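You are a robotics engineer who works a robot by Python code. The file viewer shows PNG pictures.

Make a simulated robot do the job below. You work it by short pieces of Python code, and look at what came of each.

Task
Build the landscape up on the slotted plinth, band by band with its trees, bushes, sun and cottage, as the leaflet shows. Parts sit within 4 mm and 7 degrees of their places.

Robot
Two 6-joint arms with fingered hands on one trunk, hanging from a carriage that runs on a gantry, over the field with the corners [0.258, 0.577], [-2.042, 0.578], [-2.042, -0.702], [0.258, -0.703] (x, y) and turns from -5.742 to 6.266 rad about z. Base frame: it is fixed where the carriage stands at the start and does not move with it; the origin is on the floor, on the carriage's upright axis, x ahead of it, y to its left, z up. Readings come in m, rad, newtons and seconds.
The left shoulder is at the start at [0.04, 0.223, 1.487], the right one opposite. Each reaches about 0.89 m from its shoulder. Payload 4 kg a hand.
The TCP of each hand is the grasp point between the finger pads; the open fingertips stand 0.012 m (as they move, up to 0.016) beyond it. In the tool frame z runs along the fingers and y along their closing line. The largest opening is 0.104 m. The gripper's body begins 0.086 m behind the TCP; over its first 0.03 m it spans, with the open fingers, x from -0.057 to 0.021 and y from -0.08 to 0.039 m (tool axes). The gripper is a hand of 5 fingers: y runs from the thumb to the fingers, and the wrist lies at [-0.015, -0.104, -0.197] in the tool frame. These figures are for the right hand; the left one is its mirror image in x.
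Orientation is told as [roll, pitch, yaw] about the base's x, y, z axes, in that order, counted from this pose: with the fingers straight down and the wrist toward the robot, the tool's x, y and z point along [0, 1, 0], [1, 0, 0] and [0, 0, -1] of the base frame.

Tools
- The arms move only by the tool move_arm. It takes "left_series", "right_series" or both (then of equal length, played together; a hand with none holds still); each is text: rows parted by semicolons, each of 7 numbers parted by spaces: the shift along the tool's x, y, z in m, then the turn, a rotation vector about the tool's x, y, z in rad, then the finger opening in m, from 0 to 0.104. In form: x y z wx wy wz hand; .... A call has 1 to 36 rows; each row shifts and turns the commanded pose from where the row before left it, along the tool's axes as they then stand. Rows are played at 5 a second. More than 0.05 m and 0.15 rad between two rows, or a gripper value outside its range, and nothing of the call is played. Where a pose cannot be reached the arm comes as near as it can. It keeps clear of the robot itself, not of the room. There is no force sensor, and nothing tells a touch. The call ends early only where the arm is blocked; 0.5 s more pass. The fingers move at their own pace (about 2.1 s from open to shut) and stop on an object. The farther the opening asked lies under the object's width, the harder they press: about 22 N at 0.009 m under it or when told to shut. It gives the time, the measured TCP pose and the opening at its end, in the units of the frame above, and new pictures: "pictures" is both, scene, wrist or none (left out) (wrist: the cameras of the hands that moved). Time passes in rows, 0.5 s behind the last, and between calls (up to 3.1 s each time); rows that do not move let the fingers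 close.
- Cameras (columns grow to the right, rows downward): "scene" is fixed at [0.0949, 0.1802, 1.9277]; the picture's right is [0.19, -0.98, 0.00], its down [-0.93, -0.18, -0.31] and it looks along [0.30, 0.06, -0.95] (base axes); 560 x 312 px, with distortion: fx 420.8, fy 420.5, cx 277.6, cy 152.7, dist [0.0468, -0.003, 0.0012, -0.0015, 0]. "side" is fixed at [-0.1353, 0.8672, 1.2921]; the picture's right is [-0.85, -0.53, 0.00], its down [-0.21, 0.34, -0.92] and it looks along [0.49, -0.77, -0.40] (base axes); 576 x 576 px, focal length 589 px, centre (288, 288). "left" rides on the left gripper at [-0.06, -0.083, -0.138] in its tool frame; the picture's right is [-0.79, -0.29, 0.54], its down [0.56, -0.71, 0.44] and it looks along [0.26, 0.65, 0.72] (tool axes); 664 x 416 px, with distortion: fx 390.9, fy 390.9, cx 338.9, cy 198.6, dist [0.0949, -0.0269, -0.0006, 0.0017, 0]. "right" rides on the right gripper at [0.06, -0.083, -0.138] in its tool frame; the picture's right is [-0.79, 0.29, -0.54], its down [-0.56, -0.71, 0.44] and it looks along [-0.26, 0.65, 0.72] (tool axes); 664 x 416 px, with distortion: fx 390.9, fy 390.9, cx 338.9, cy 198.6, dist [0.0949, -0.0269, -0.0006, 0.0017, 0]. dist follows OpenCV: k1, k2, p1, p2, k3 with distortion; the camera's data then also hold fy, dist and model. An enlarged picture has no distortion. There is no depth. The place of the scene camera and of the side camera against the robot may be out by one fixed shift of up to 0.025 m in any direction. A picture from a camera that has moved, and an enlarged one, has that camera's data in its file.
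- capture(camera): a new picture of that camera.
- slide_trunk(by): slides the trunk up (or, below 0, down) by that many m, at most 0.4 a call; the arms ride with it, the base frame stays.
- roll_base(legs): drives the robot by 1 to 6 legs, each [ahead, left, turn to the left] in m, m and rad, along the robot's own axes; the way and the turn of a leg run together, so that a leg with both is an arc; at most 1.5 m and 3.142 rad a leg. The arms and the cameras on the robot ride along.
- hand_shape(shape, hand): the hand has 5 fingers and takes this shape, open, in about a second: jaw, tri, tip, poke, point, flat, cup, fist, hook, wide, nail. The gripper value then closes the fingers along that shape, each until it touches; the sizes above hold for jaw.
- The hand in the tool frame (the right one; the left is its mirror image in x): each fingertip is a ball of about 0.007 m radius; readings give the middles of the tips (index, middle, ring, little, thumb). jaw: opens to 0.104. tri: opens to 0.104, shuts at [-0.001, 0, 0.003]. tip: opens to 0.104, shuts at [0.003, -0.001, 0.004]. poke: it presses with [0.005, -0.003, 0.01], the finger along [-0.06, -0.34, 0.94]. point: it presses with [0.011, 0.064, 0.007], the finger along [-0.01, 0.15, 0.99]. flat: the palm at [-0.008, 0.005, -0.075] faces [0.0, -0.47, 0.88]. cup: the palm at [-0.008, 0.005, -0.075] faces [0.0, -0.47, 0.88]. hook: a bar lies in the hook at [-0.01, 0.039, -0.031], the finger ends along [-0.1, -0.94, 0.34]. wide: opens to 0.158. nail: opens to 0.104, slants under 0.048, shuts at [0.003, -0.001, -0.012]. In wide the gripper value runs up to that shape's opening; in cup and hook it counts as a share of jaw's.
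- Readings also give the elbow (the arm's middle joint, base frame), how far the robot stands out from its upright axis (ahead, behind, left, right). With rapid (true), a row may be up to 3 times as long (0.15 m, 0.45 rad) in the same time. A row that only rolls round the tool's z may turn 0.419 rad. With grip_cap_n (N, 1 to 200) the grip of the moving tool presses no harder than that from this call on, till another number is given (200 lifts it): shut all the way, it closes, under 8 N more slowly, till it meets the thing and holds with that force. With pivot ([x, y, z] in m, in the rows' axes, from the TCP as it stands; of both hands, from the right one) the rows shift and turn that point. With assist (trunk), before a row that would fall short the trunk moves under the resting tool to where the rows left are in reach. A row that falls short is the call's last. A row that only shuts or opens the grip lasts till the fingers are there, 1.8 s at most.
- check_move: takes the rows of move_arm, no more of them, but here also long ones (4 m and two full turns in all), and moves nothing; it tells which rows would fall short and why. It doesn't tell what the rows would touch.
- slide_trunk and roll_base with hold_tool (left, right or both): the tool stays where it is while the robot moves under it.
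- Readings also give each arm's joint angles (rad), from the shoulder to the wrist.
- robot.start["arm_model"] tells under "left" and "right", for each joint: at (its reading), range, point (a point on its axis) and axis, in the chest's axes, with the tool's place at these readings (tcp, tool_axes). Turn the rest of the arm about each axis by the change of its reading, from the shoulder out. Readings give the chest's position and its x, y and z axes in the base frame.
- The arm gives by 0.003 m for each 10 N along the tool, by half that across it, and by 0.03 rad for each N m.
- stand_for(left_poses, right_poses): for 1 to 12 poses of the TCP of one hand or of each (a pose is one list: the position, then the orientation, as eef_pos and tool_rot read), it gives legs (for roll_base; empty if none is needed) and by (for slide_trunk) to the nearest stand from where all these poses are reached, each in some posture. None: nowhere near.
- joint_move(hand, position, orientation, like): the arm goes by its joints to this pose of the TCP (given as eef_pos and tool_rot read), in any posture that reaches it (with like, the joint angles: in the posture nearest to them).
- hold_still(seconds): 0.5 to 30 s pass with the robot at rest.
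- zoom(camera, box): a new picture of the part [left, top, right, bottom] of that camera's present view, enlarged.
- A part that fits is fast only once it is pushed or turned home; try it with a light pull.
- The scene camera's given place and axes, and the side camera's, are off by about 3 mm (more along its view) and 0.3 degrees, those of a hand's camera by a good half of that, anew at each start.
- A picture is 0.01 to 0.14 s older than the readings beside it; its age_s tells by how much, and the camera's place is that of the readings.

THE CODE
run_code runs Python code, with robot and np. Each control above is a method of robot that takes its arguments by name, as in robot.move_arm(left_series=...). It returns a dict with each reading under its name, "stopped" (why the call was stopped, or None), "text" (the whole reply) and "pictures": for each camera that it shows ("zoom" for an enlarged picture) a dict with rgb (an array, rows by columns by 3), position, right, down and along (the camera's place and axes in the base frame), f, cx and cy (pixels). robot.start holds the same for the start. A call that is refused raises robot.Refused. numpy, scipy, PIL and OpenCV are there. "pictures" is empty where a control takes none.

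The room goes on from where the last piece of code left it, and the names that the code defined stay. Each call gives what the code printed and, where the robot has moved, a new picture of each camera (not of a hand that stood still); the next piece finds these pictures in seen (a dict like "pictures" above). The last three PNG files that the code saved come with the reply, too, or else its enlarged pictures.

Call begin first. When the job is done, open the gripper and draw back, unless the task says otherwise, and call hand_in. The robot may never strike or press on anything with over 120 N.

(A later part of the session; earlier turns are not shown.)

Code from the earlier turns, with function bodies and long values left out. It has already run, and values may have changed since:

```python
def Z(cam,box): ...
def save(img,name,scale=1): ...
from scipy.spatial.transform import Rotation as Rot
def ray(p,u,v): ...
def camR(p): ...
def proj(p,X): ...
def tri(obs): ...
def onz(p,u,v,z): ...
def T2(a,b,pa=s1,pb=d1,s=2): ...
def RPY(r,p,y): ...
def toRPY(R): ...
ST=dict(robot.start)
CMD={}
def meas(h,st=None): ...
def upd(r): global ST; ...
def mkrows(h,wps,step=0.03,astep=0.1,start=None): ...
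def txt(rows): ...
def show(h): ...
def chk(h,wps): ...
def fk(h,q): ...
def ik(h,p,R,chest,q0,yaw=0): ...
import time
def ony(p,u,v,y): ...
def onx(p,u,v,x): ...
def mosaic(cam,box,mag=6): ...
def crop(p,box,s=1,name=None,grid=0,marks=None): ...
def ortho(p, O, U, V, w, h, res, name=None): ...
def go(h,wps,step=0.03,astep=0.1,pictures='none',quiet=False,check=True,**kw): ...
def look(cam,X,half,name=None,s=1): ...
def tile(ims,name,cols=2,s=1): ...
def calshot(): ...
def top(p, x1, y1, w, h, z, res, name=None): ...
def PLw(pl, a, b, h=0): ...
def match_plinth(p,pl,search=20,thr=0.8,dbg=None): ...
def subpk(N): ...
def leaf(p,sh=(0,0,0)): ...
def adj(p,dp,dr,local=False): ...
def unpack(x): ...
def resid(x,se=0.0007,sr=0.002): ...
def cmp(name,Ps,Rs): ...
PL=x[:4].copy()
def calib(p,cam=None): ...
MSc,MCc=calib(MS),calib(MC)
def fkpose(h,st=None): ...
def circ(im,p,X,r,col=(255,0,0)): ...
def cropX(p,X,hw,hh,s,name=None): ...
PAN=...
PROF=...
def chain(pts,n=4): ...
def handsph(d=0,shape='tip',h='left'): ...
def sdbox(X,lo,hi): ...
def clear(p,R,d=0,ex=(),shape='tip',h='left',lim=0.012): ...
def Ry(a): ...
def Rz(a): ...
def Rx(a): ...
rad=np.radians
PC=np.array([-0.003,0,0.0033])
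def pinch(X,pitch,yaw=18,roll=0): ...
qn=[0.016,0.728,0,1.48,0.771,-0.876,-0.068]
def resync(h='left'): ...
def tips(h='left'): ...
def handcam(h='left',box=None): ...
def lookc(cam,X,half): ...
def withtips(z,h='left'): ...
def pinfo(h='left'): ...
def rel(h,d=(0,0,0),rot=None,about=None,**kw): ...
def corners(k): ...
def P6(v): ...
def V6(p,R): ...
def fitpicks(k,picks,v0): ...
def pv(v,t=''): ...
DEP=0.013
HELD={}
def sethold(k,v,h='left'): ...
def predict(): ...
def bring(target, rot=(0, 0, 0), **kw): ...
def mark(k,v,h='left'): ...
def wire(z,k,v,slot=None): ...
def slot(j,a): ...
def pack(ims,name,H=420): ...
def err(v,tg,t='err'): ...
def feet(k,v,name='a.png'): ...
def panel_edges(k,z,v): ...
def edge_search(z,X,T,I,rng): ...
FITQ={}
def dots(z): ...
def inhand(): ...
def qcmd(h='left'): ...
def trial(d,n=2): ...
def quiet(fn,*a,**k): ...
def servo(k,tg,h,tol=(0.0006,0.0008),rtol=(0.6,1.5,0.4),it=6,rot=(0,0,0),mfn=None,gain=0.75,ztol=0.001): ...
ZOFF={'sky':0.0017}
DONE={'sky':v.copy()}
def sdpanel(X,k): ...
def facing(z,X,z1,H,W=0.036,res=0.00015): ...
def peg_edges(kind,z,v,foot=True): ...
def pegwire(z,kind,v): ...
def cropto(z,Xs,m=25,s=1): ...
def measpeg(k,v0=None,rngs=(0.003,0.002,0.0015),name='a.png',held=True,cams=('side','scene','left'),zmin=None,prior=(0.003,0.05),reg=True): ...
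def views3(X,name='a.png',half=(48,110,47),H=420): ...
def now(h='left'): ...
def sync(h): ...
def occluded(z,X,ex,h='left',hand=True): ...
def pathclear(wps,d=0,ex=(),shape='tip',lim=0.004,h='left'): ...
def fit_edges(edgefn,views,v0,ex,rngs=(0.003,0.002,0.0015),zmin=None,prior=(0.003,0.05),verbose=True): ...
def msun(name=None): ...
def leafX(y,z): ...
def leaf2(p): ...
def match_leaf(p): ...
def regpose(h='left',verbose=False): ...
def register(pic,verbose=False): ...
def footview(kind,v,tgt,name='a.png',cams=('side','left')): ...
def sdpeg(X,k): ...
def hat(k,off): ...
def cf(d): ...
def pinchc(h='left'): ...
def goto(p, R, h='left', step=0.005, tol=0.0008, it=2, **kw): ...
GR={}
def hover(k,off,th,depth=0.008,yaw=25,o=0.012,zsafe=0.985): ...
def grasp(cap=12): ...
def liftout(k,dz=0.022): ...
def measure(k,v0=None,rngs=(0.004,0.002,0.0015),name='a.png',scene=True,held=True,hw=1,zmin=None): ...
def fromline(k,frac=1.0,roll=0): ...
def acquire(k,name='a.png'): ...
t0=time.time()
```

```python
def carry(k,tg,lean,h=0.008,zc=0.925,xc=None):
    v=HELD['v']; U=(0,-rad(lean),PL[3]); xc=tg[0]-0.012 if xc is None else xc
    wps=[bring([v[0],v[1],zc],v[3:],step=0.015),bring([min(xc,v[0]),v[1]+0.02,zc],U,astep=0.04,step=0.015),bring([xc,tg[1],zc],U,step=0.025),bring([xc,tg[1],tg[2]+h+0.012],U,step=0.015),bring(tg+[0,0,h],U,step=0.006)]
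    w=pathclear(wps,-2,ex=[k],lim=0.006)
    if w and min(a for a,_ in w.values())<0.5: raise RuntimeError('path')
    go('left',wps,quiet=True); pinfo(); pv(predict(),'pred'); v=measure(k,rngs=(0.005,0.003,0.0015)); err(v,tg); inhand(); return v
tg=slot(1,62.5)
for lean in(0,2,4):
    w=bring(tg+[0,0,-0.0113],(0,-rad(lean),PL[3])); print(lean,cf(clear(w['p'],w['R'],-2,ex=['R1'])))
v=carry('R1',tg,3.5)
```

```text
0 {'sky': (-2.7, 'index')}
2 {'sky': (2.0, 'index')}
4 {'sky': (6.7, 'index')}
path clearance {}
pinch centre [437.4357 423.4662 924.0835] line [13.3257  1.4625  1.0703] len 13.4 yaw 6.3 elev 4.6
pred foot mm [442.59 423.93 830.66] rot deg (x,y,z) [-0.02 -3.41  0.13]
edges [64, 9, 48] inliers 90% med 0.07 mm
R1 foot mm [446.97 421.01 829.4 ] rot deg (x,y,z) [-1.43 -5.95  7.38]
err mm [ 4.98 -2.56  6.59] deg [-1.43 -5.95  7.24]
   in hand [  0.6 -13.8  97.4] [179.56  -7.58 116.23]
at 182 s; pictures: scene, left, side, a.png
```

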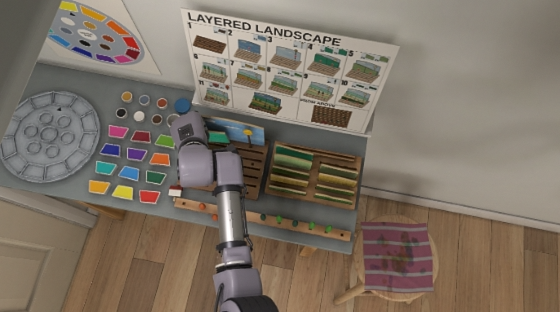

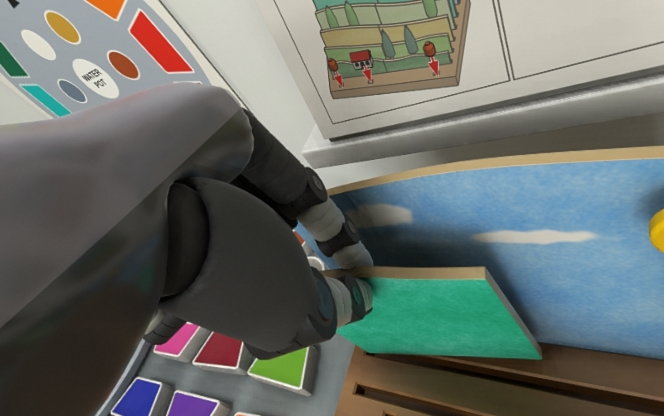

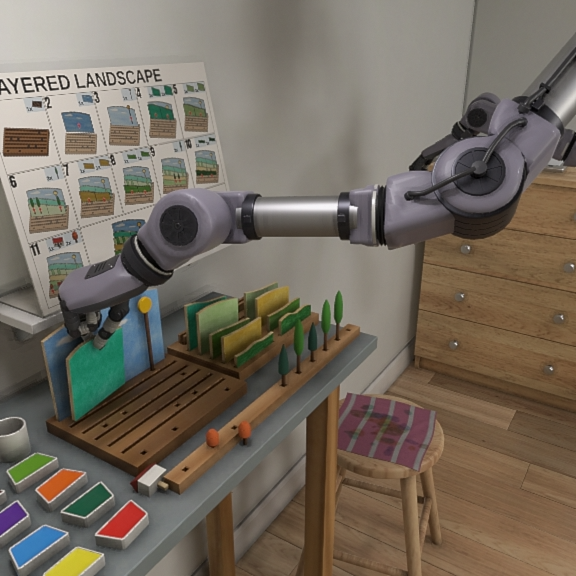

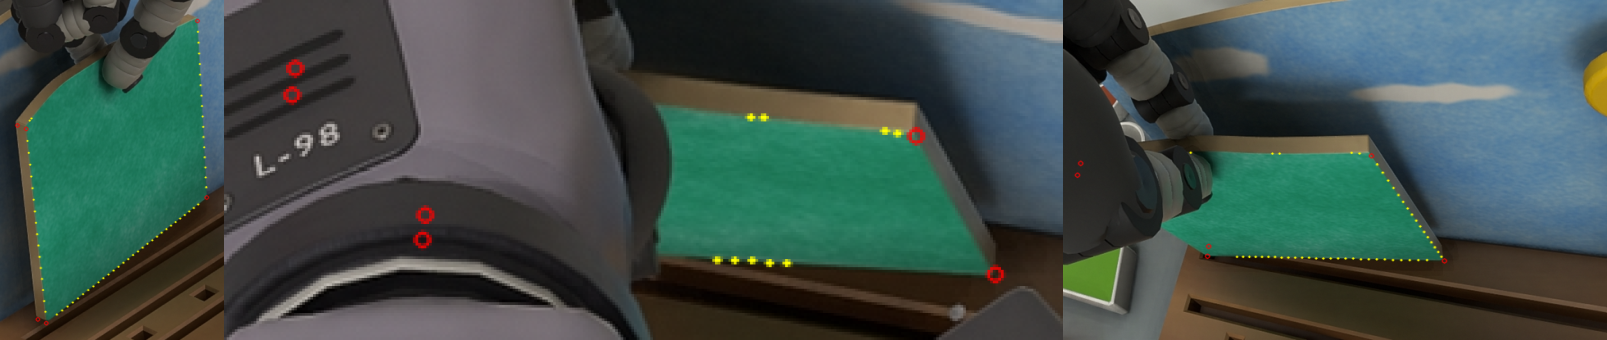

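```python
print(ST['left_fingertips'][0],ST['left_fingertips'][4])
def mp(k):
    def f():
        v=measure(k,name=None,rngs=(0.004,0.002,0.0015)); return v
    return f
L_=(0,-rad(3),0)
v=servo('R1',tg,0.006,rot=L_,mfn=mp('R1'),rtol=(0.7,1.2,0.6),tol=(0.0008,0.0012)); print(ST['left_fingertips'][0],ST['left_fingertips'][4]); inhand()
v=servo('R1',tg,0.002,rot=L_,mfn=mp('R1'),rtol=(0.9,1.5,0.7),tol=(0.0005,0.0012)); print(ST['left_fingertips'][0],ST['left_fingertips'][4]); inhand(); feet('R1',v); print(cf(clear(*now(),-2,ex=['R1'])))
```

```text
[-0.0065, 0.0049, 0.0042] [-0.0004, -0.0069, 0.0021]
  servo mm [-0.35 -1.11  6.92] deg [-0.23 -3.52  1.28] inl 0.88
  servo mm [ 0.26 -0.37  6.65] deg [-0.14 -3.62  0.33] inl 0.92
[-0.0065, 0.0049, 0.0042] [-0.0004, -0.0069, 0.0021]
   in hand [  0.8 -13.6  97.2] [179.62  -7.54 116.13]
  servo mm [0.05 0.07 1.11] deg [-0.19 -3.71  0.23] inl 0.91
[-0.0065, 0.0049, 0.0042] [-0.0004, -0.0069, 0.0021]
   in hand [ -0.4 -13.3  97.9] [179.47  -7.47 116.31]
{'sky': (5.9, 'index')}
at 184 s; pictures: scene, left, side, a.png
```

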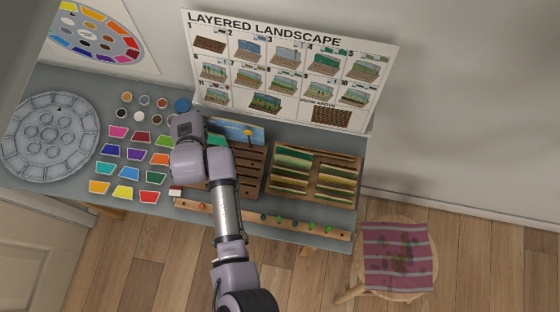

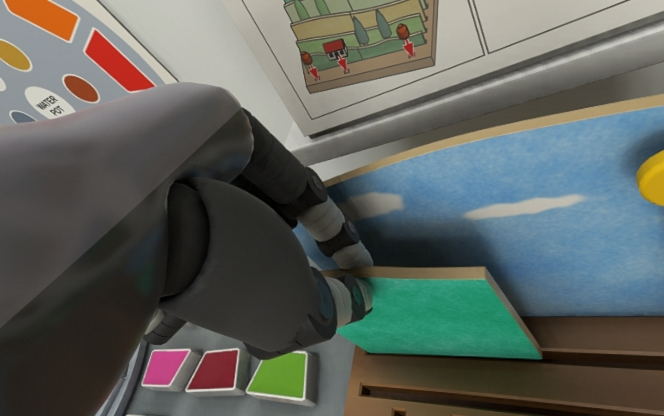

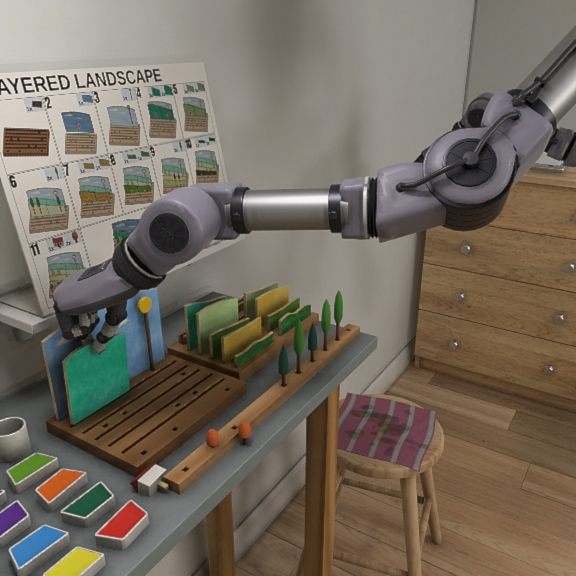

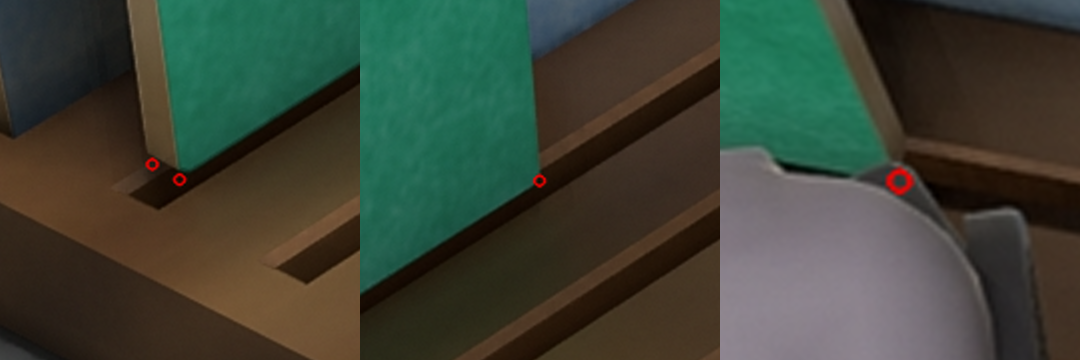

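```python
def handpitch():
    z=now()[1][:,2]; return np.degrees(np.arctan2(z[0],-z[2]))
def enter(k,tg,depth=0.0045):
    v=HELD['v']; e=v[:3]-tg
    go('left',rel('left',(-0.5*e[0],0,-(e[2]+depth+0.0005)),step=0.002),quiet=True,check=False)
    v=quiet(measure,k,name=None,zmin=PL[2]+0.001,rngs=(0.004,0.002,0.0015)); err(v,tg,'entered'); print('inl %.2f'%FITQ['inl'],FITQ['n']); inhand()
    return v
def seat(k,tg,lean,th,over=0.001):
    v=HELD['v']; w=bring(tg+[0,0,-0.0113-over],(0,-rad(lean),PL[3])); z=w['R'][:,2]; dth=max(0,th-np.degrees(np.arctan2(z[0],-z[2])))
    A=w['p']+w['R']@PC; Q=Ry(-rad(dth)); w2=dict(p=A+Q@(w['p']-A),R=Q@w['R'])
    e=now()[0]-CMD['left']['p']; print('extra pitch %.1f'%dth,'clear',cf(clear(w2['p']+e,w2['R'],-2,ex=[k],lim=0.006)))
    mid=dict(p=w2['p']+[0,0,0.006+over],R=w2['R'],astep=0.025,step=0.0015); w2['step']=0.002
    go('left',[mid,w2],quiet=True)
    v=quiet(measure,k,v0=np.r_[tg+[0,0,-0.011],0,-rad(lean),PL[3]],name=None,zmin=PL[2]+0.001,rngs=(0.005,0.003,0.0015)); err(v,tg,'seated'); print('inl %.2f'%FITQ['inl'],FITQ['n']); show('left')
    return v
v=enter('R1',tg)
if v[2]-tg[2]<-0.0025 and abs(v[3])<rad(1.2):
    tgf=slot(1,59.2); v=seat('R1',tgf,1.5,16.5)
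feet('R1',v); print(cf(clear(*now(),1,ex=['R1'])))
```

```text
entered mm [-0.24  0.96 -2.66] deg [-0.07 -3.67  0.19]
inl 0.97 [36, 3, 21]
   in hand [  0.5 -13.7  96. ] [179.57  -7.55 116.34]
extra pitch 7.6 clear {'sky': (2.4, 'middle')}
seated mm [ -0.02  -0.2  -10.58] deg [-0.24 -0.82  0.05]
inl 0.94 [31, 11, 20]
left t=186.8 pos [0.44   0.4296 0.9089] rpy [-0.129 -0.257  0.475] open 0.0018 | meas-cmd mm [ 0.5 -1.5  1.5] mrad [-2.5  1.1 -1. ]
{'sky': (-0.2, 'index')}
at 187 s; pictures: scene, left, side, a.png
```

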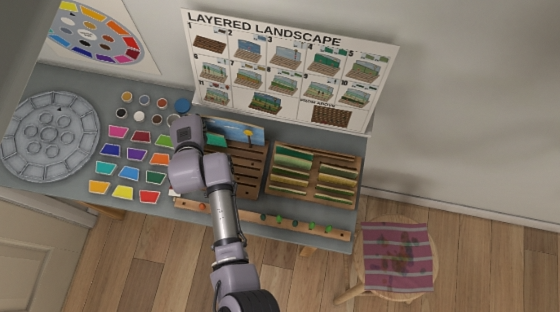

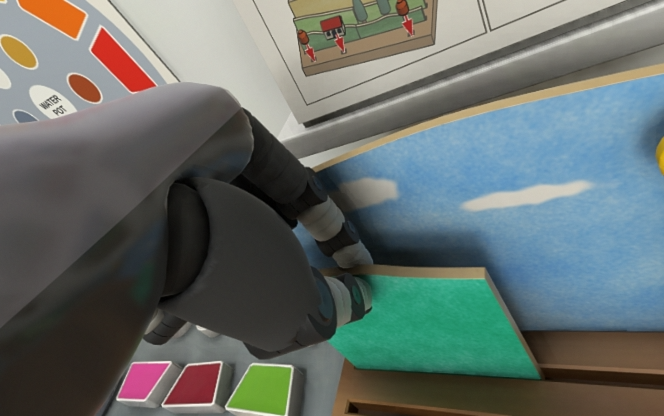

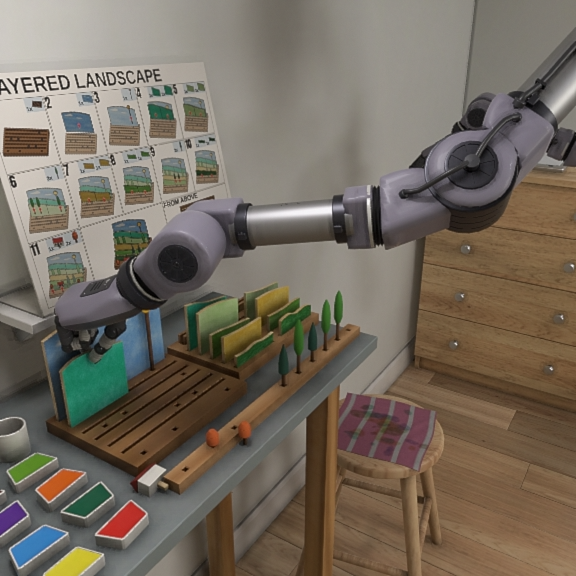

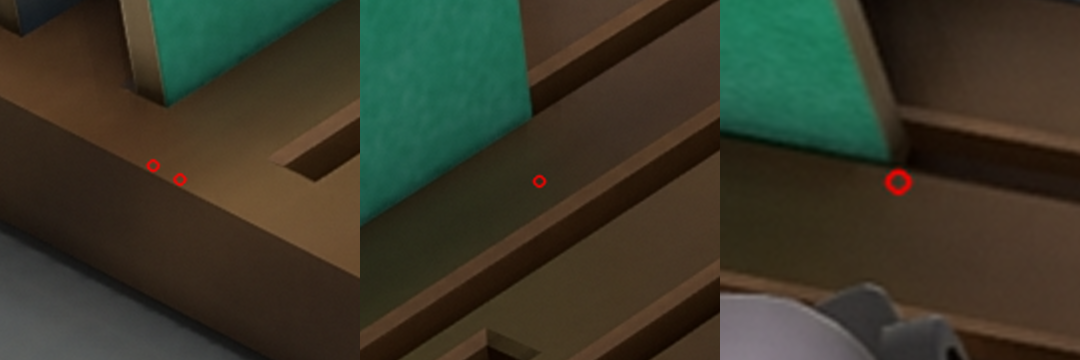

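```python
def release(k,tg,o=0.009,back=0.001,zs=0.985,name='a.png'):
    v=HELD['v']; go('left',[rel('left',(-back,0,0.0005),o=o,n=1),dict(n=1)],quiet=True); pinfo()
    p=CMD['left']['p'].copy(); wps=[dict(p=p+[-0.001,0,0.017],step=0.004),dict(p=p+[-0.012,0,0.032],step=0.008),dict(p=[p[0]-0.05,p[1],zs],step=0.02),dict(p=[0.37,0.20,zs],step=0.035)]
    PAN[k]=(tg[0],tg[1],PAN[k][2]); ZOFF[k]=0.002
    go('left',wps,quiet=True)
    v=measure(k,v0=np.r_[tg+[0,0,-0.011],0,0,PL[3]],held=False,zmin=PL[2]+0.001,name=name,rngs=(0.005,0.003,0.0015)); err(v,tg,'free'); DONE[k]=v.copy()
    PAN[k]=(v[0]+np.sin(v[4])*0.7*hat(k,0),v[1],PAN[k][2]); return v
v=release('R1',tgf)
for off in(0.015,0.025,0.035):
  for th in(-5,0,5):
    for dp in(0.006,0.008):
        print(off,th,dp,cf(clear(*pinch([PAN['L1'][0],PAN['L1'][1]+off,PL[2]+hat('L1',off)-dp],th,28),2,ex=['L1'],lim=0.006)))
```

```text
pinch centre [441.3449 429.2591 904.3467] line [18.6994  1.3892  4.3039] len 19.2 yaw 4.2 elev 12.9
edges [32, 37] inliers 100% med 0.05 mm
R1 foot mm [442.09 426.65 812.  ] rot deg (x,y,z) [-0.11 -3.18  0.19]
free mm [  0.11  -0.23 -10.8 ] deg [-0.11 -3.18  0.05]
0.015 -5 0.006 {'L2': (1.0, 'thumb'), 'ledge': (4.1, 'index'), 'leaflet': (3.9, 'index')}
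0.015 -5 0.008 {'L2': (-0.0, 'thumb'), 'ledge': (3.8, 'index'), 'leaflet': (3.5, 'index')}
0.015 0 0.006 {'L2': (-0.5, 'thumb')}
0.015 0 0.008 {'L2': (-1.5, 'thumb')}
0.015 5 0.006 {'L2': (-2.0, 'thumb')}
0.015 5 0.008 {'L2': (-2.7, 'thumb')}
0.025 -5 0.006 {'L2': (1.3, 'thumb'), 'ledge': (4.9, 'index'), 'leaflet': (4.5, 'index')}
0.025 -5 0.008 {'L2': (1.0, 'thumb'), 'ledge': (4.3, 'index'), 'leaflet': (4.1, 'index')}
0.025 0 0.006 {'L2': (0.5, 'thumb')}
0.025 0 0.008 {'L2': (-0.3, 'thumb')}
0.025 5 0.006 {'L2': (-0.5, 'thumb')}
0.025 5 0.008 {'L2': (-1.8, 'thumb')}
0.035 -5 0.006 {'sky': (3.5, 'ring'), 'L2': (2.2, 'thumb'), 'ledge': (5.8, 'index'), 'leaflet': (4.8, 'index')}
0.035 -5 0.008 {'sky': (3.1, 'ring'), 'L2': (1.4, 'thumb'), 'ledge': (4.9, 'index'), 'leaflet': (4.4, 'index')}
0.035 0 0.006 {'L2': (1.2, 'thumb')}
0.035 0 0.008 {'sky': (5.8, 'ring'), 'L2': (0.6, 'thumb')}
0.035 5 0.006 {'L2': (0.4, 'thumb')}
0.035 5 0.008 {'L2': (-0.4, 'thumb')}
at 192 s; pictures: scene, left, side, a.png
```

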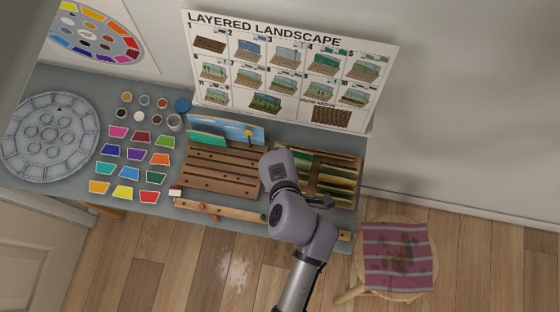

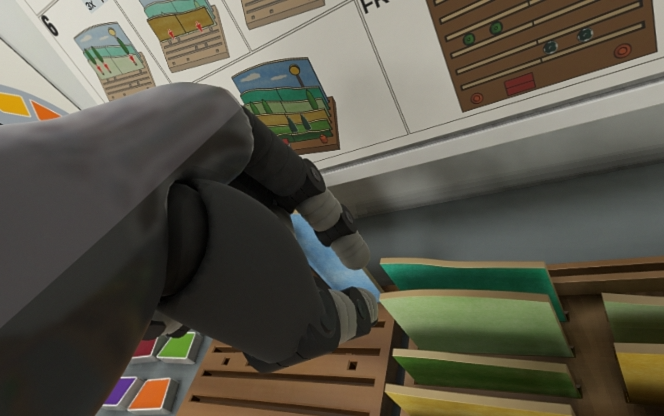

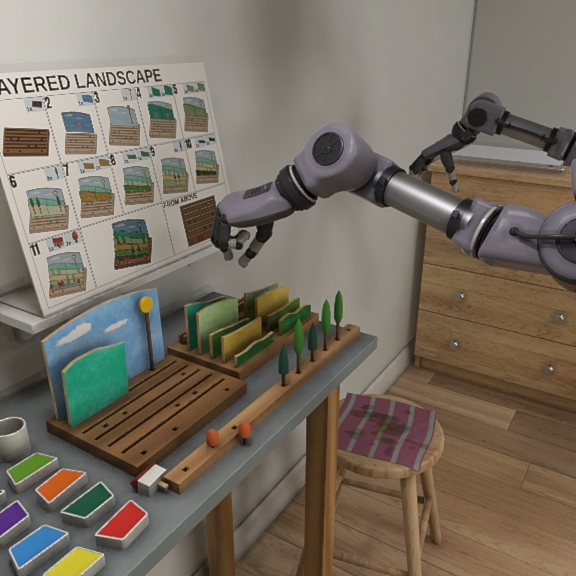

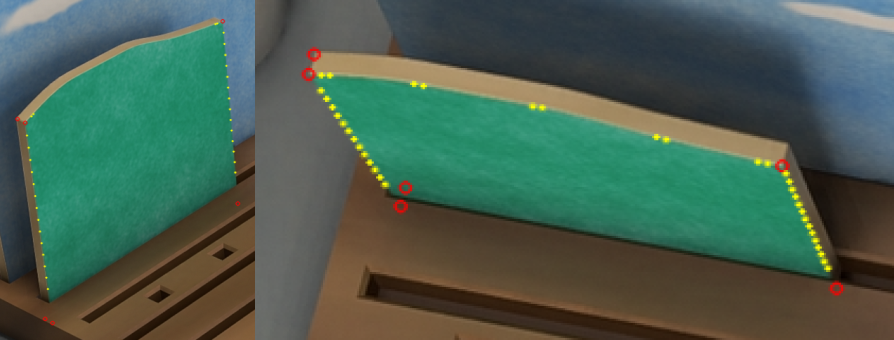

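```python
def nudge(k,j,to=0.0,th=32,zs=0.985,off=0.0):
    v=DONE[k]; xs=slot(j,110)[0]; Hh=hat(k,off)+0.002; old=PAN[k]
    X=np.array([xs-0.03,v[1]+off,PL[2]+Hh-0.007]); p,R=pinch(X,th,25)
    names,A=handsph(-2); S=p+A[:,:3]@R.T; low=S[:,2]<PL[2]+Hh+0.003; reach=(S[low,0]+A[low,3]).max()+0.0007
    dx=(xs-0.0022+np.sin(rad(to))*Hh)-reach; pc=p+[dx,0,0]; ps=pc-[0.012,0,0]
    c=CMD['left']['p']; wps=[dict(p=[c[0],c[1],max(zs,c[2])]),dict(p=[ps[0]-0.01,ps[1],zs],R=R,o=0.0),dict(p=ps+[0,0,0.015],step=0.02)]
    w=pathclear(wps+[dict(p=ps),dict(p=pc)],-2,ex=[k])
    if w and min(a for a,_ in w.values())<0.5: raise RuntimeError('path')
    go('left',wps,quiet=True); goto(ps,R)
    go('left',rel('left',(0.012,0,0),step=0.0015),quiet=True); print('push end err',np.round((now()[0]-pc)*1000,1))
    go('left',[rel('left',(-0.012,0,0),step=0.002),rel('left',(-0.015,0,0.02),step=0.01),dict(p=[ps[0]-0.03,ps[1],zs]),dict(p=[0.37,0.20,zs],R=pinch([0,0,0],10,28)[1],step=0.035)],quiet=True)
    v=measure(k,v0=np.r_[v[:3],0,v[4]/2,PL[3]],held=False,zmin=PL[2]+0.001,rngs=(0.005,0.003,0.0015)); DONE[k]=v.copy()
    PAN[k]=(v[0]+np.sin(v[4])*0.7*hat(k,0),v[1],PAN[k][2]); return v
v=nudge('R1',1)
```

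```text
path clearance {}
at err mm [-0.9  1.7 -0.5]
push end err [-0.4  1.2 -0.5]
edges [32, 37] inliers 100% med 0.05 mm
R1 foot mm [442.13 426.62 811.93] rot deg (x,y,z) [-0.09 -3.14  0.2 ]
at 203 s; pictures: scene, left, side, a.png
```

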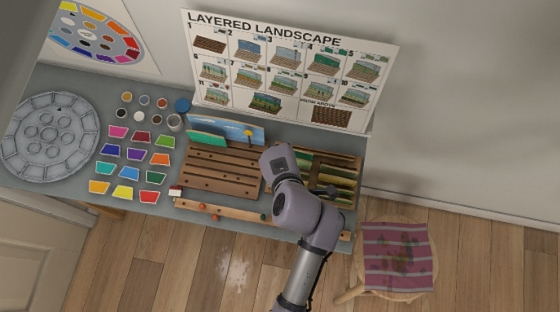

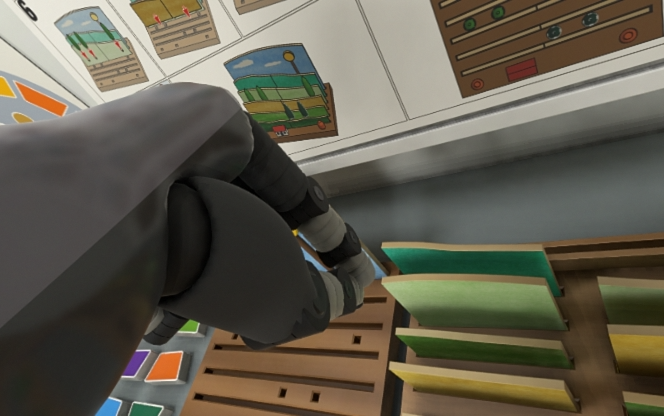

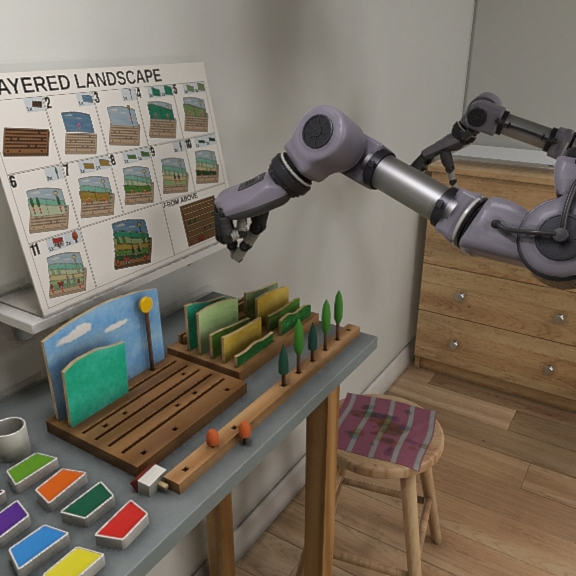

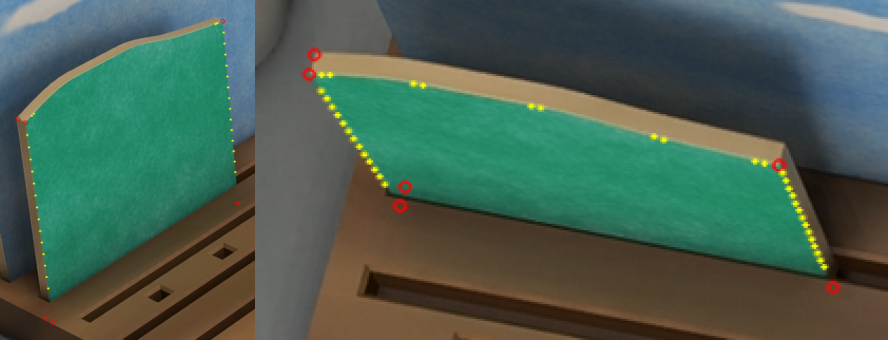

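```python
print(ST['left_fingertips'][0],ST['left_fingertips'][4])
def nudge(k,j,to=1.2,th=32,zs=0.985,off=0.0,maxpush=0.02):
    v=DONE[k]; xs=slot(j,110)[0]; Hh=hat(k,off)+0.002
    X=np.array([xs-0.03,v[1]+off,PL[2]+Hh-0.010]); p,R=pinch(X,th,25)
    ft=np.array([-0.006,0.004,0.004]); reach=(p+R@ft)[0]+0.007
    ps=p+[(xs-0.0022+np.sin(v[4])*(Hh+0.005))-reach-0.005,0,0]
    c=CMD['left']['p']; wps=[dict(p=[c[0],c[1],max(zs,c[2])]),dict(p=[ps[0]-0.01,ps[1],zs],R=R,o=0.0),dict(p=ps+[-0.003,0,0.015],step=0.02)]
    w=pathclear(wps+[dict(p=ps)],-4,ex=[k])
    if w and min(a for a,_ in w.values())<0.5: raise RuntimeError('path')
    go('left',wps,quiet=True); goto(ps,R); tot=0
    while tot<maxpush:
        d=0.004 if tot==0 else float(np.clip((rad(to)-v[4])*(Hh+0.005)*0.8,0.001,0.003)); tot+=d
        go('left',rel('left',(d,0,0),step=0.001),quiet=True,check=False)
        v=quiet(measure,k,v0=v,held=False,zmin=PL[2]+0.001,rngs=(0.005,0.003,0.0015),name=None,scene=False) if False else mstand(k,v)
        print(' push %.1f lean %.2f'%(tot*1000,np.degrees(v[4])),'inl %.2f'%FITQ['inl'])
        if v[4]>rad(to-0.4): break
    save(withtips(lookc('side',pinchc(),48)),'b.png',0.6)
    go('left',[rel('left',(-0.008,0,0),step=0.001),rel('left',(-0.015,0,0.02),step=0.01),dict(p=[ps[0]-0.03,ps[1],zs]),dict(p=[0.37,0.20,zs],R=pinch([0,0,0],10,28)[1],step=0.035)],quiet=True)
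    v=measure(k,v0=v,held=False,zmin=PL[2]+0.001,rngs=(0.006,0.003,0.0015)); DONE[k]=v.copy()
    PAN[k]=(v[0]+np.sin(v[4])*0.7*hat(k,0),v[1],PAN[k][2]); return v
def mstand(k,v):
    # lean of a standing panel from the side camera alone (foot held fixed by a tight prior)
    p,R=P6(v); z=lookc('side',p+R@[0,0,0.05],52)
    return fit_edges(lambda z,v:panel_edges(k,z,v),[z],v,[k],(0.005,0.003,0.0015),zmin=PL[2]+0.001,prior=(0.0001,np.array([0.0005,0.05,0.0005])),verbose=False)
v=nudge('R1',1)
```

```text
[-0.0056, 0.0018, 0.0042] [0.0026, -0.0022, 0.0026]
path clearance {}
at err mm [-0.5  0.2  0.4]
 push 4.0 lean -3.11 inl 1.00
 push 7.0 lean -3.11 inl 1.00
 push 10.0 lean -1.76 inl 1.00
 push 13.0 lean -0.09 inl 1.00
 push 14.7 lean 0.98 inl 1.00
edges [32, 38] inliers 100% med 0.06 mm
R1 foot mm [441.86 426.54 811.96] rot deg (x,y,z) [-0.12  1.41  0.19]
at 217 s; pictures: scene, side, b.png, a.png
```

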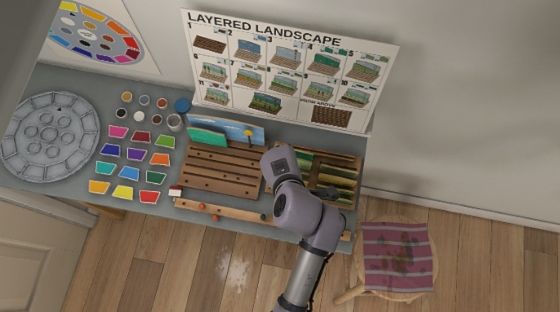

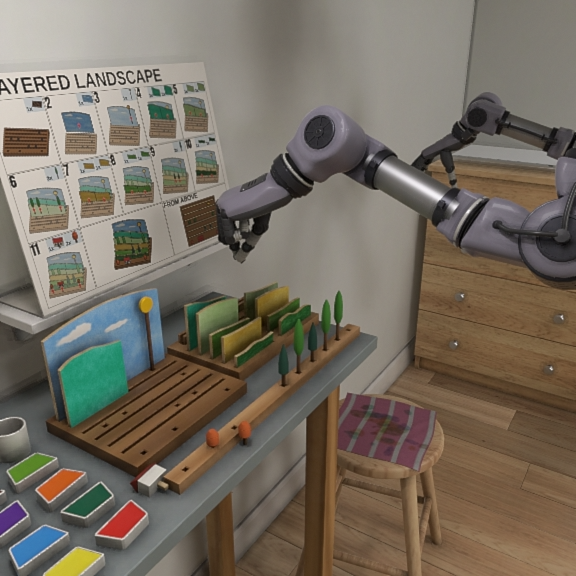

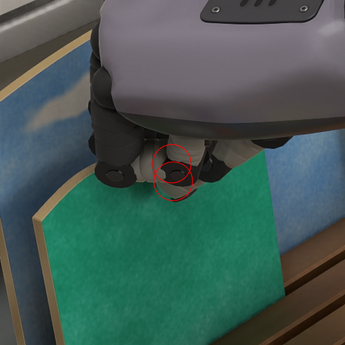

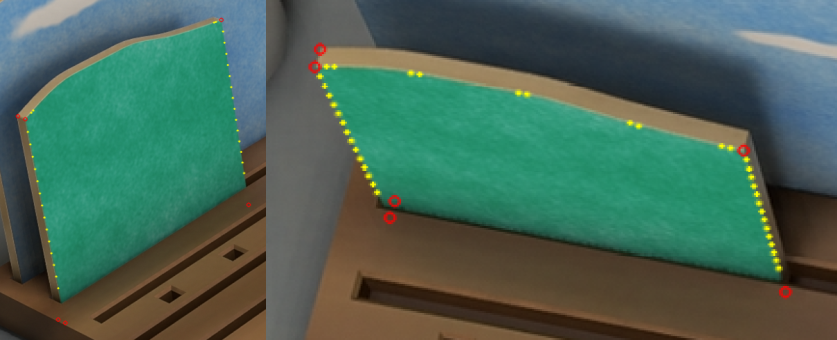

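```python
hover('L1',0.022,-1,depth=0.007,yaw=28,o=0.010); GR['p']=GR['p']+[0.001,0,0]
goto(GR['p']+[0,0,0.004],GR['R']); pinfo(); views3(GR['X'],H=340)
```

```text
grasp clearance {'L2': (-0.4, 'thumb')}
path clearance {}
at err mm [-0.7  0.1  0.1]
pinch centre [444.6026 212.1149 909.156 ] line [24.3973  4.6949 -1.5658] len 24.9 yaw 10.9 elev -3.6
at err mm [ 0.3 -0.8 -0.5]
pinch centre [446.6097 211.2124 893.5248] line [24.3962  4.6875 -1.6047] len 24.9 yaw 10.9 elev -3.7
at 223 s; pictures: scene, left, side, a.png
```

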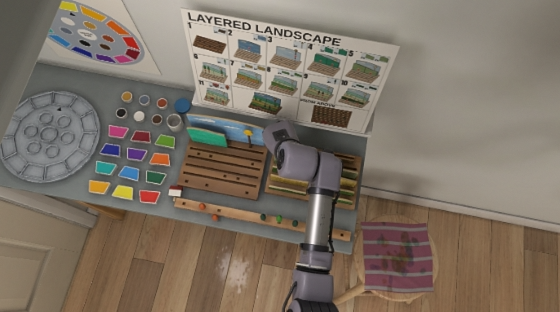

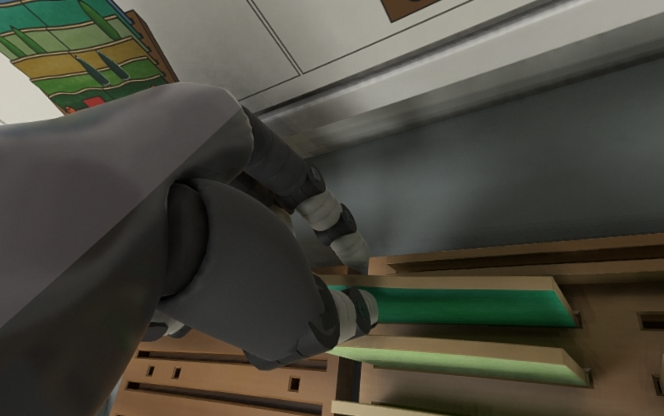

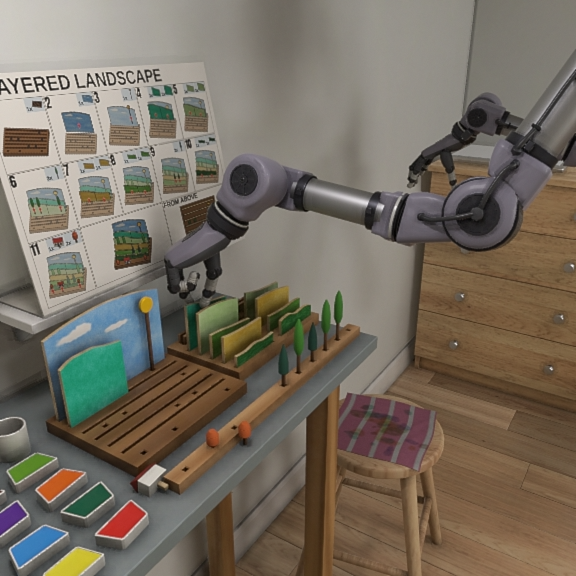

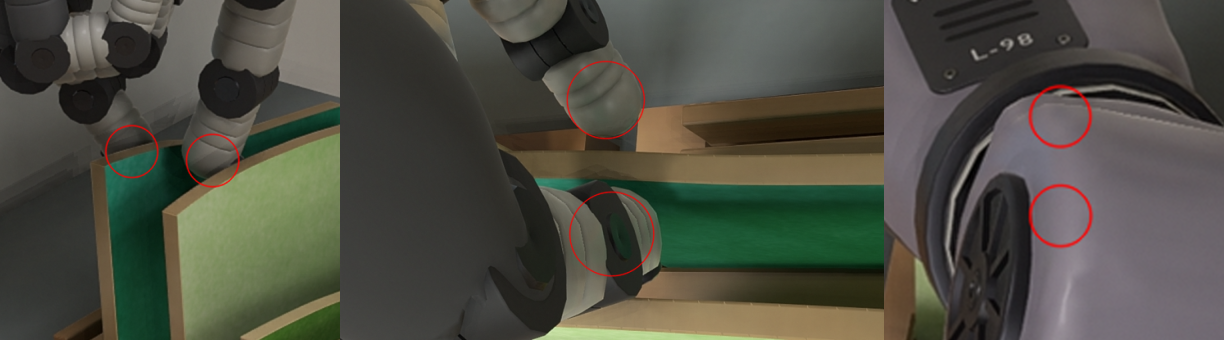

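```python
grasp()
go('left',[rel('left',(-0.0005,0,0.008),step=0.003)],quiet=True)
go('left',[rel('left',(0,0,0.014),Ry(-rad(9)),step=0.003)],quiet=True); pinfo()
go('left',[rel('left',(0,0,0.08),step=0.012)],quiet=True); pinfo()
v=acquire('L1')
```

```text
at err mm [-0.3 -0.4  0.6]
pinch centre [445.9527 211.5567 890.6208] line [24.4001  4.6788 -1.5696] len 24.9 yaw 10.9 elev -3.6
pinch centre [446.488  211.9899 890.863 ] line [15.1244  0.6101 -1.8389] len 15.2 yaw 2.3 elev -6.9
pinch centre [445.4485 210.4866 913.1604] line [15.2253  0.6484  0.5209] len 15.2 yaw 2.4 elev 2.0
pinch centre [446.7133 213.2063 994.1836] line [13.7902 -0.147   1.5391] len 13.9 yaw -0.6 elev 6.4
edges [65, 0, 51] inliers 91% med 0.04 mm
L1 foot mm [452.32 195.47 911.7 ] rot deg (x,y,z) [ 2.49 -6.01 -5.06]
   in hand [-15.8 -13.3  85.8] [-178.28   -1.98  122.84]
at 229 s; pictures: scene, left, side, a.png
```

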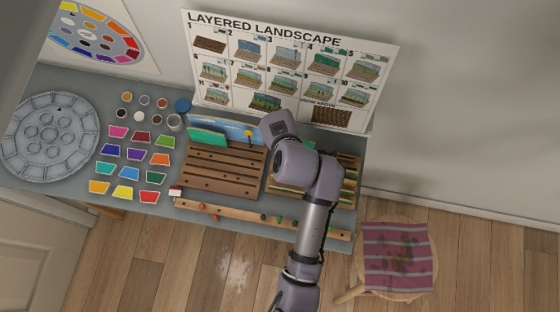

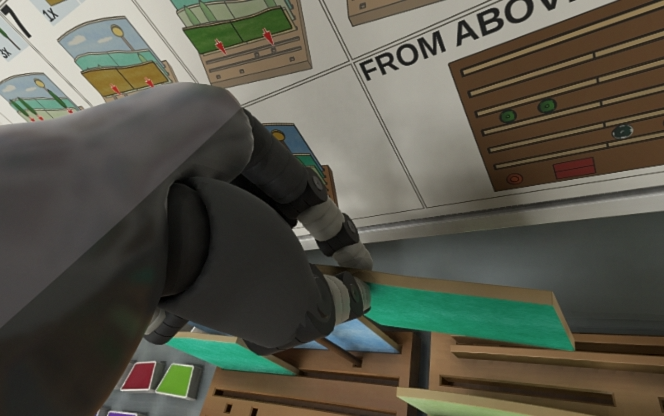

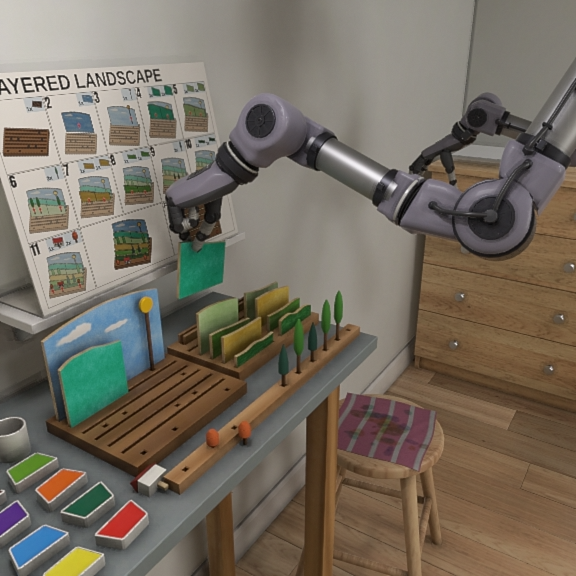

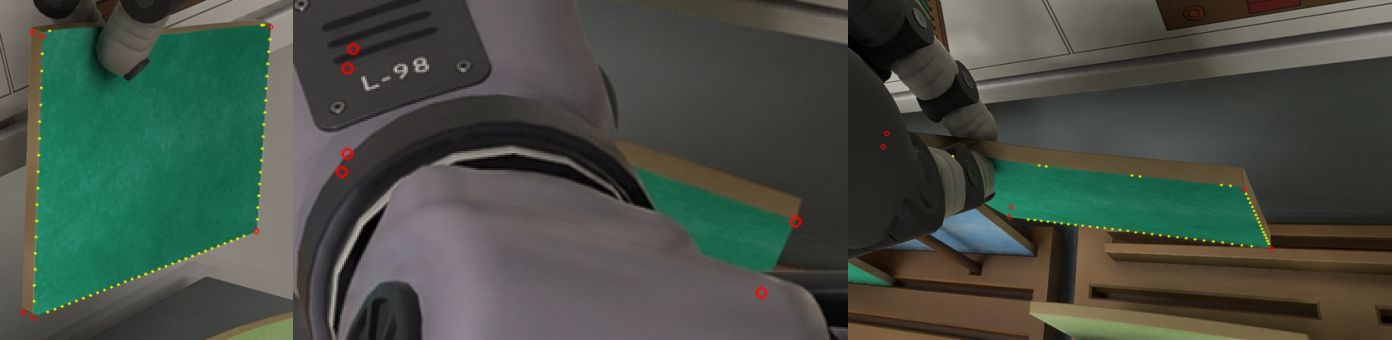

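```python
tg=slot(1,160.4)
for lean in(4,6,8):
    print(lean,[cf(clear(*[bring(tg+[0,0,h],(0,-rad(lean),PL[3]))[n] for n in'pR'],-2,ex=['L1'],lim=0.008)) for h in(0.006,-0.004)])
v=carry('L1',tg+[-0.009,-0.002,0],6.5,xc=tg[0]-0.014)
```

```text
4 [{'sky': (1.2, 'index')}, {'sky': (-0.2, 'index')}]
6 [{'sky': (5.3, 'index')}, {'sky': (4.3, 'index')}]
8 [{}, {}]
path clearance {}
pinch centre [424.9578 344.9627 911.6944] line [14.8537  1.4604  1.492 ] len 15.0 yaw 5.6 elev 5.7
pred foot mm [433.5  324.45 830.03] rot deg (x,y,z) [ 0.03 -6.6   0.2 ]
edges [64, 0, 52] inliers 92% med 0.06 mm
L1 foot mm [432.75 323.62 830.71] rot deg (x,y,z) [ 0.19 -4.59  4.89]
err mm [-0.48 -0.06  7.91] deg [ 0.19 -4.59  4.75]
   in hand [-16.2 -14.3  85.1] [-177.42   -3.82  118.1 ]
at 233 s; pictures: scene, left, side, a.png
```

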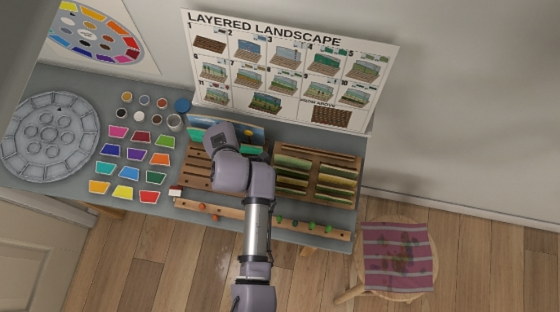

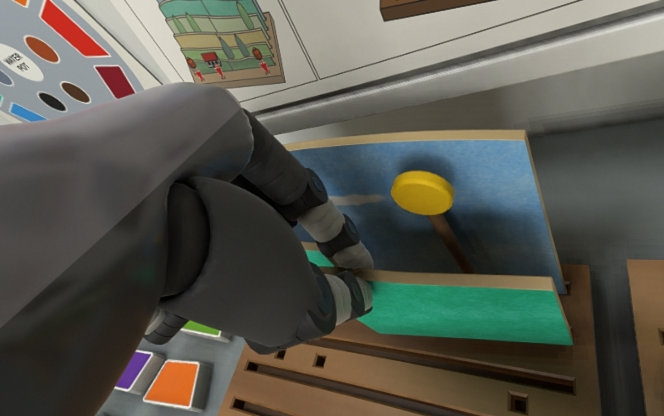

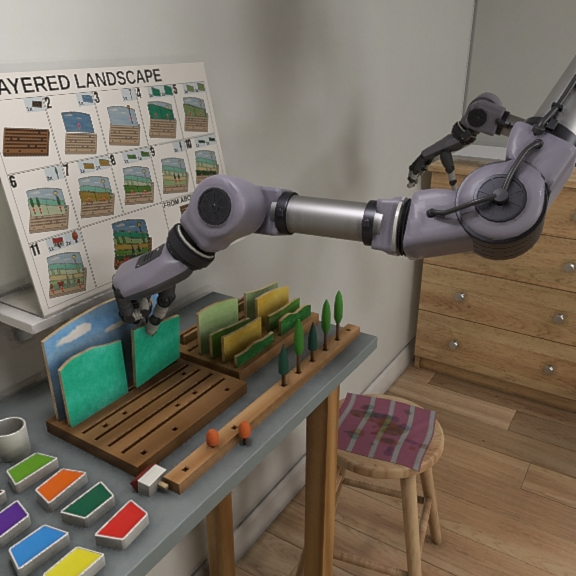

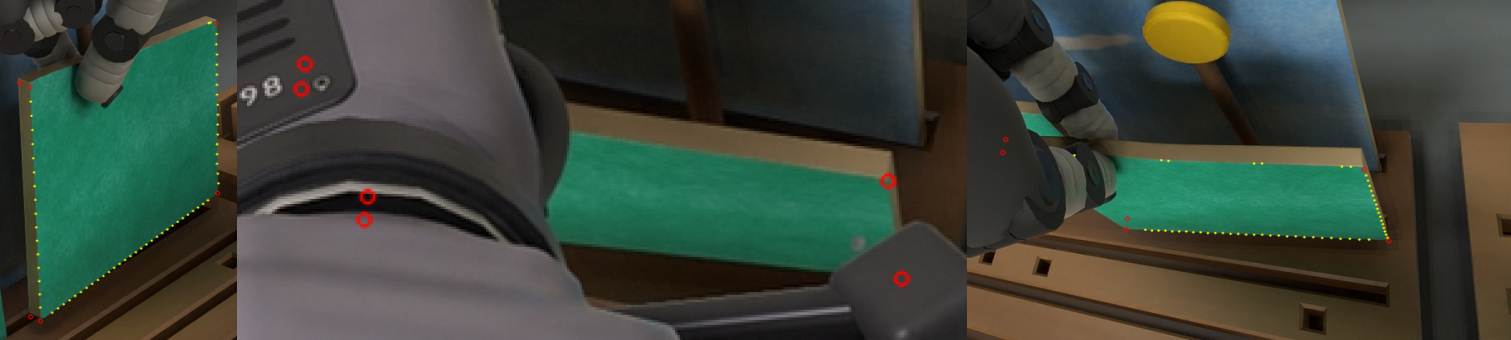

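```python
L_=(rad(0.2),-rad(5.5),0)
v=servo('L1',tg+[-0.006,-0.0012,0],0.006,rot=L_,mfn=mp('L1'),rtol=(0.5,1.2,0.7),tol=(0.0015,0.001))
v=servo('L1',tg+[0,-0.0003,0],0.005,rot=L_,mfn=mp('L1'),rtol=(0.5,1.2,0.6),tol=(0.0008,0.0006))
v=servo('L1',tg,0.0018,rot=L_,mfn=mp('L1'),rtol=(0.6,1.5,0.7),tol=(0.0005,0.0005)); inhand(); feet('L1',v); print(cf(clear(*now(),-2,ex=['L1'])))
```

```text
servo mm [-1.74  0.11  5.83] deg [ 0.26 -4.88  1.09] inl 0.90
  servo mm [-0.2   0.08  5.91] deg [ 0.29 -4.65  0.13] inl 0.89
  servo mm [-0.53 -0.52  6.07] deg [ 0.44 -4.14  0.14] inl 0.93
  servo mm [ 1.15 -1.58  5.39] deg [ 0.12 -5.46 -0.3 ] inl 0.93
  servo mm [-0.58  0.24  5.1 ] deg [ 0.13 -5.28 -0.35] inl 0.96
  servo mm [0.5  0.17 1.74] deg [ 0.05 -5.53 -0.32] inl 0.90
  servo mm [ 0.26 -0.13  1.03] deg [ 0.06 -5.42 -0.28] inl 0.96
   in hand [-16.  -13.6  85. ] [-177.21   -3.9   118.02]
{'sky': (3.8, 'index')}
at 238 s; pictures: scene, left, side, a.png
```

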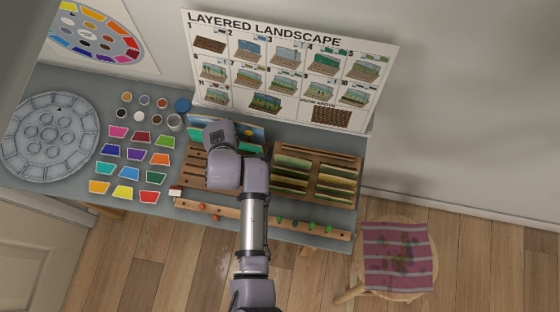

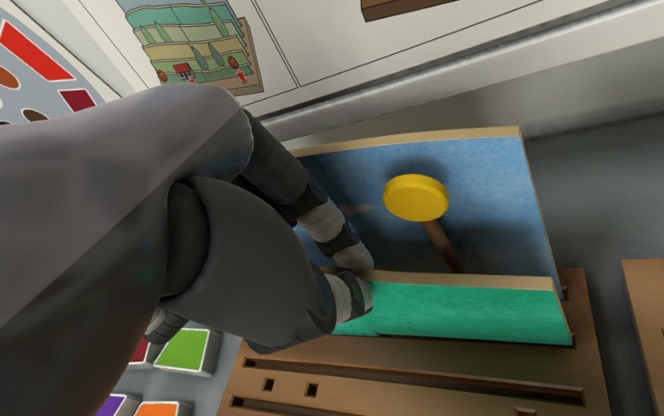

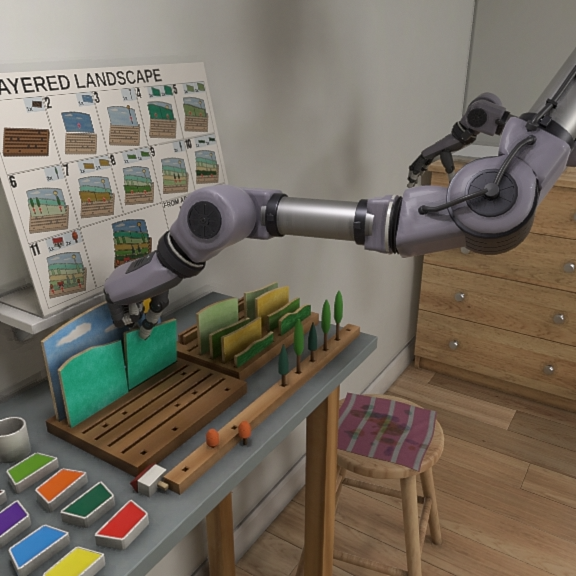

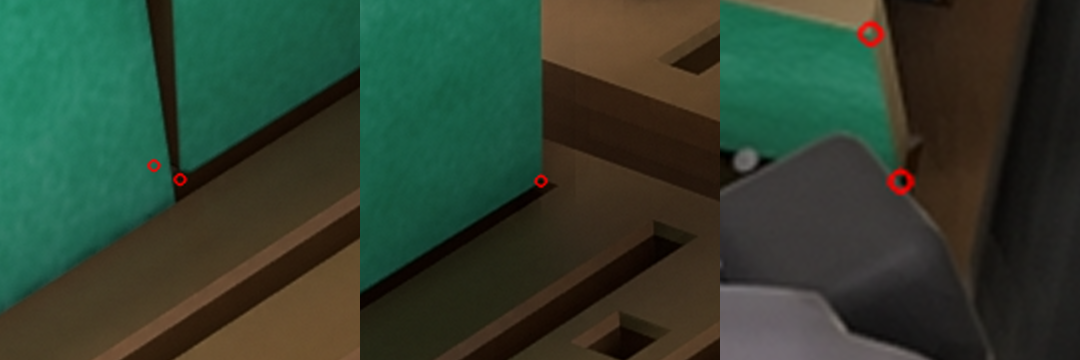

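```python
v=enter('L1',tg)
if v[2]-tg[2]<-0.0025 and abs(v[3])<rad(1.0):
    tgf=slot(1,160.2); v=seat('L1',tgf,0.5,20)
feet('L1',v); print(cf(clear(*now(),2,ex=['L1']))); pinfo()
```

```text
entered mm [-0.29 -0.55 -1.53] deg [-0.65 -5.86 -0.46]
inl 0.97 [36, 2, 23]
   in hand [-17.2 -14.2  83.6] [-178.02   -3.58  118.23]
{'sky': (2.0, 'index')}
pinch centre [434.3069 348.2609 900.4578] line [14.8958  0.1396  1.7566] len 15.0 yaw 0.5 elev 6.7
at 239 s; pictures: scene, left, side, a.png
```

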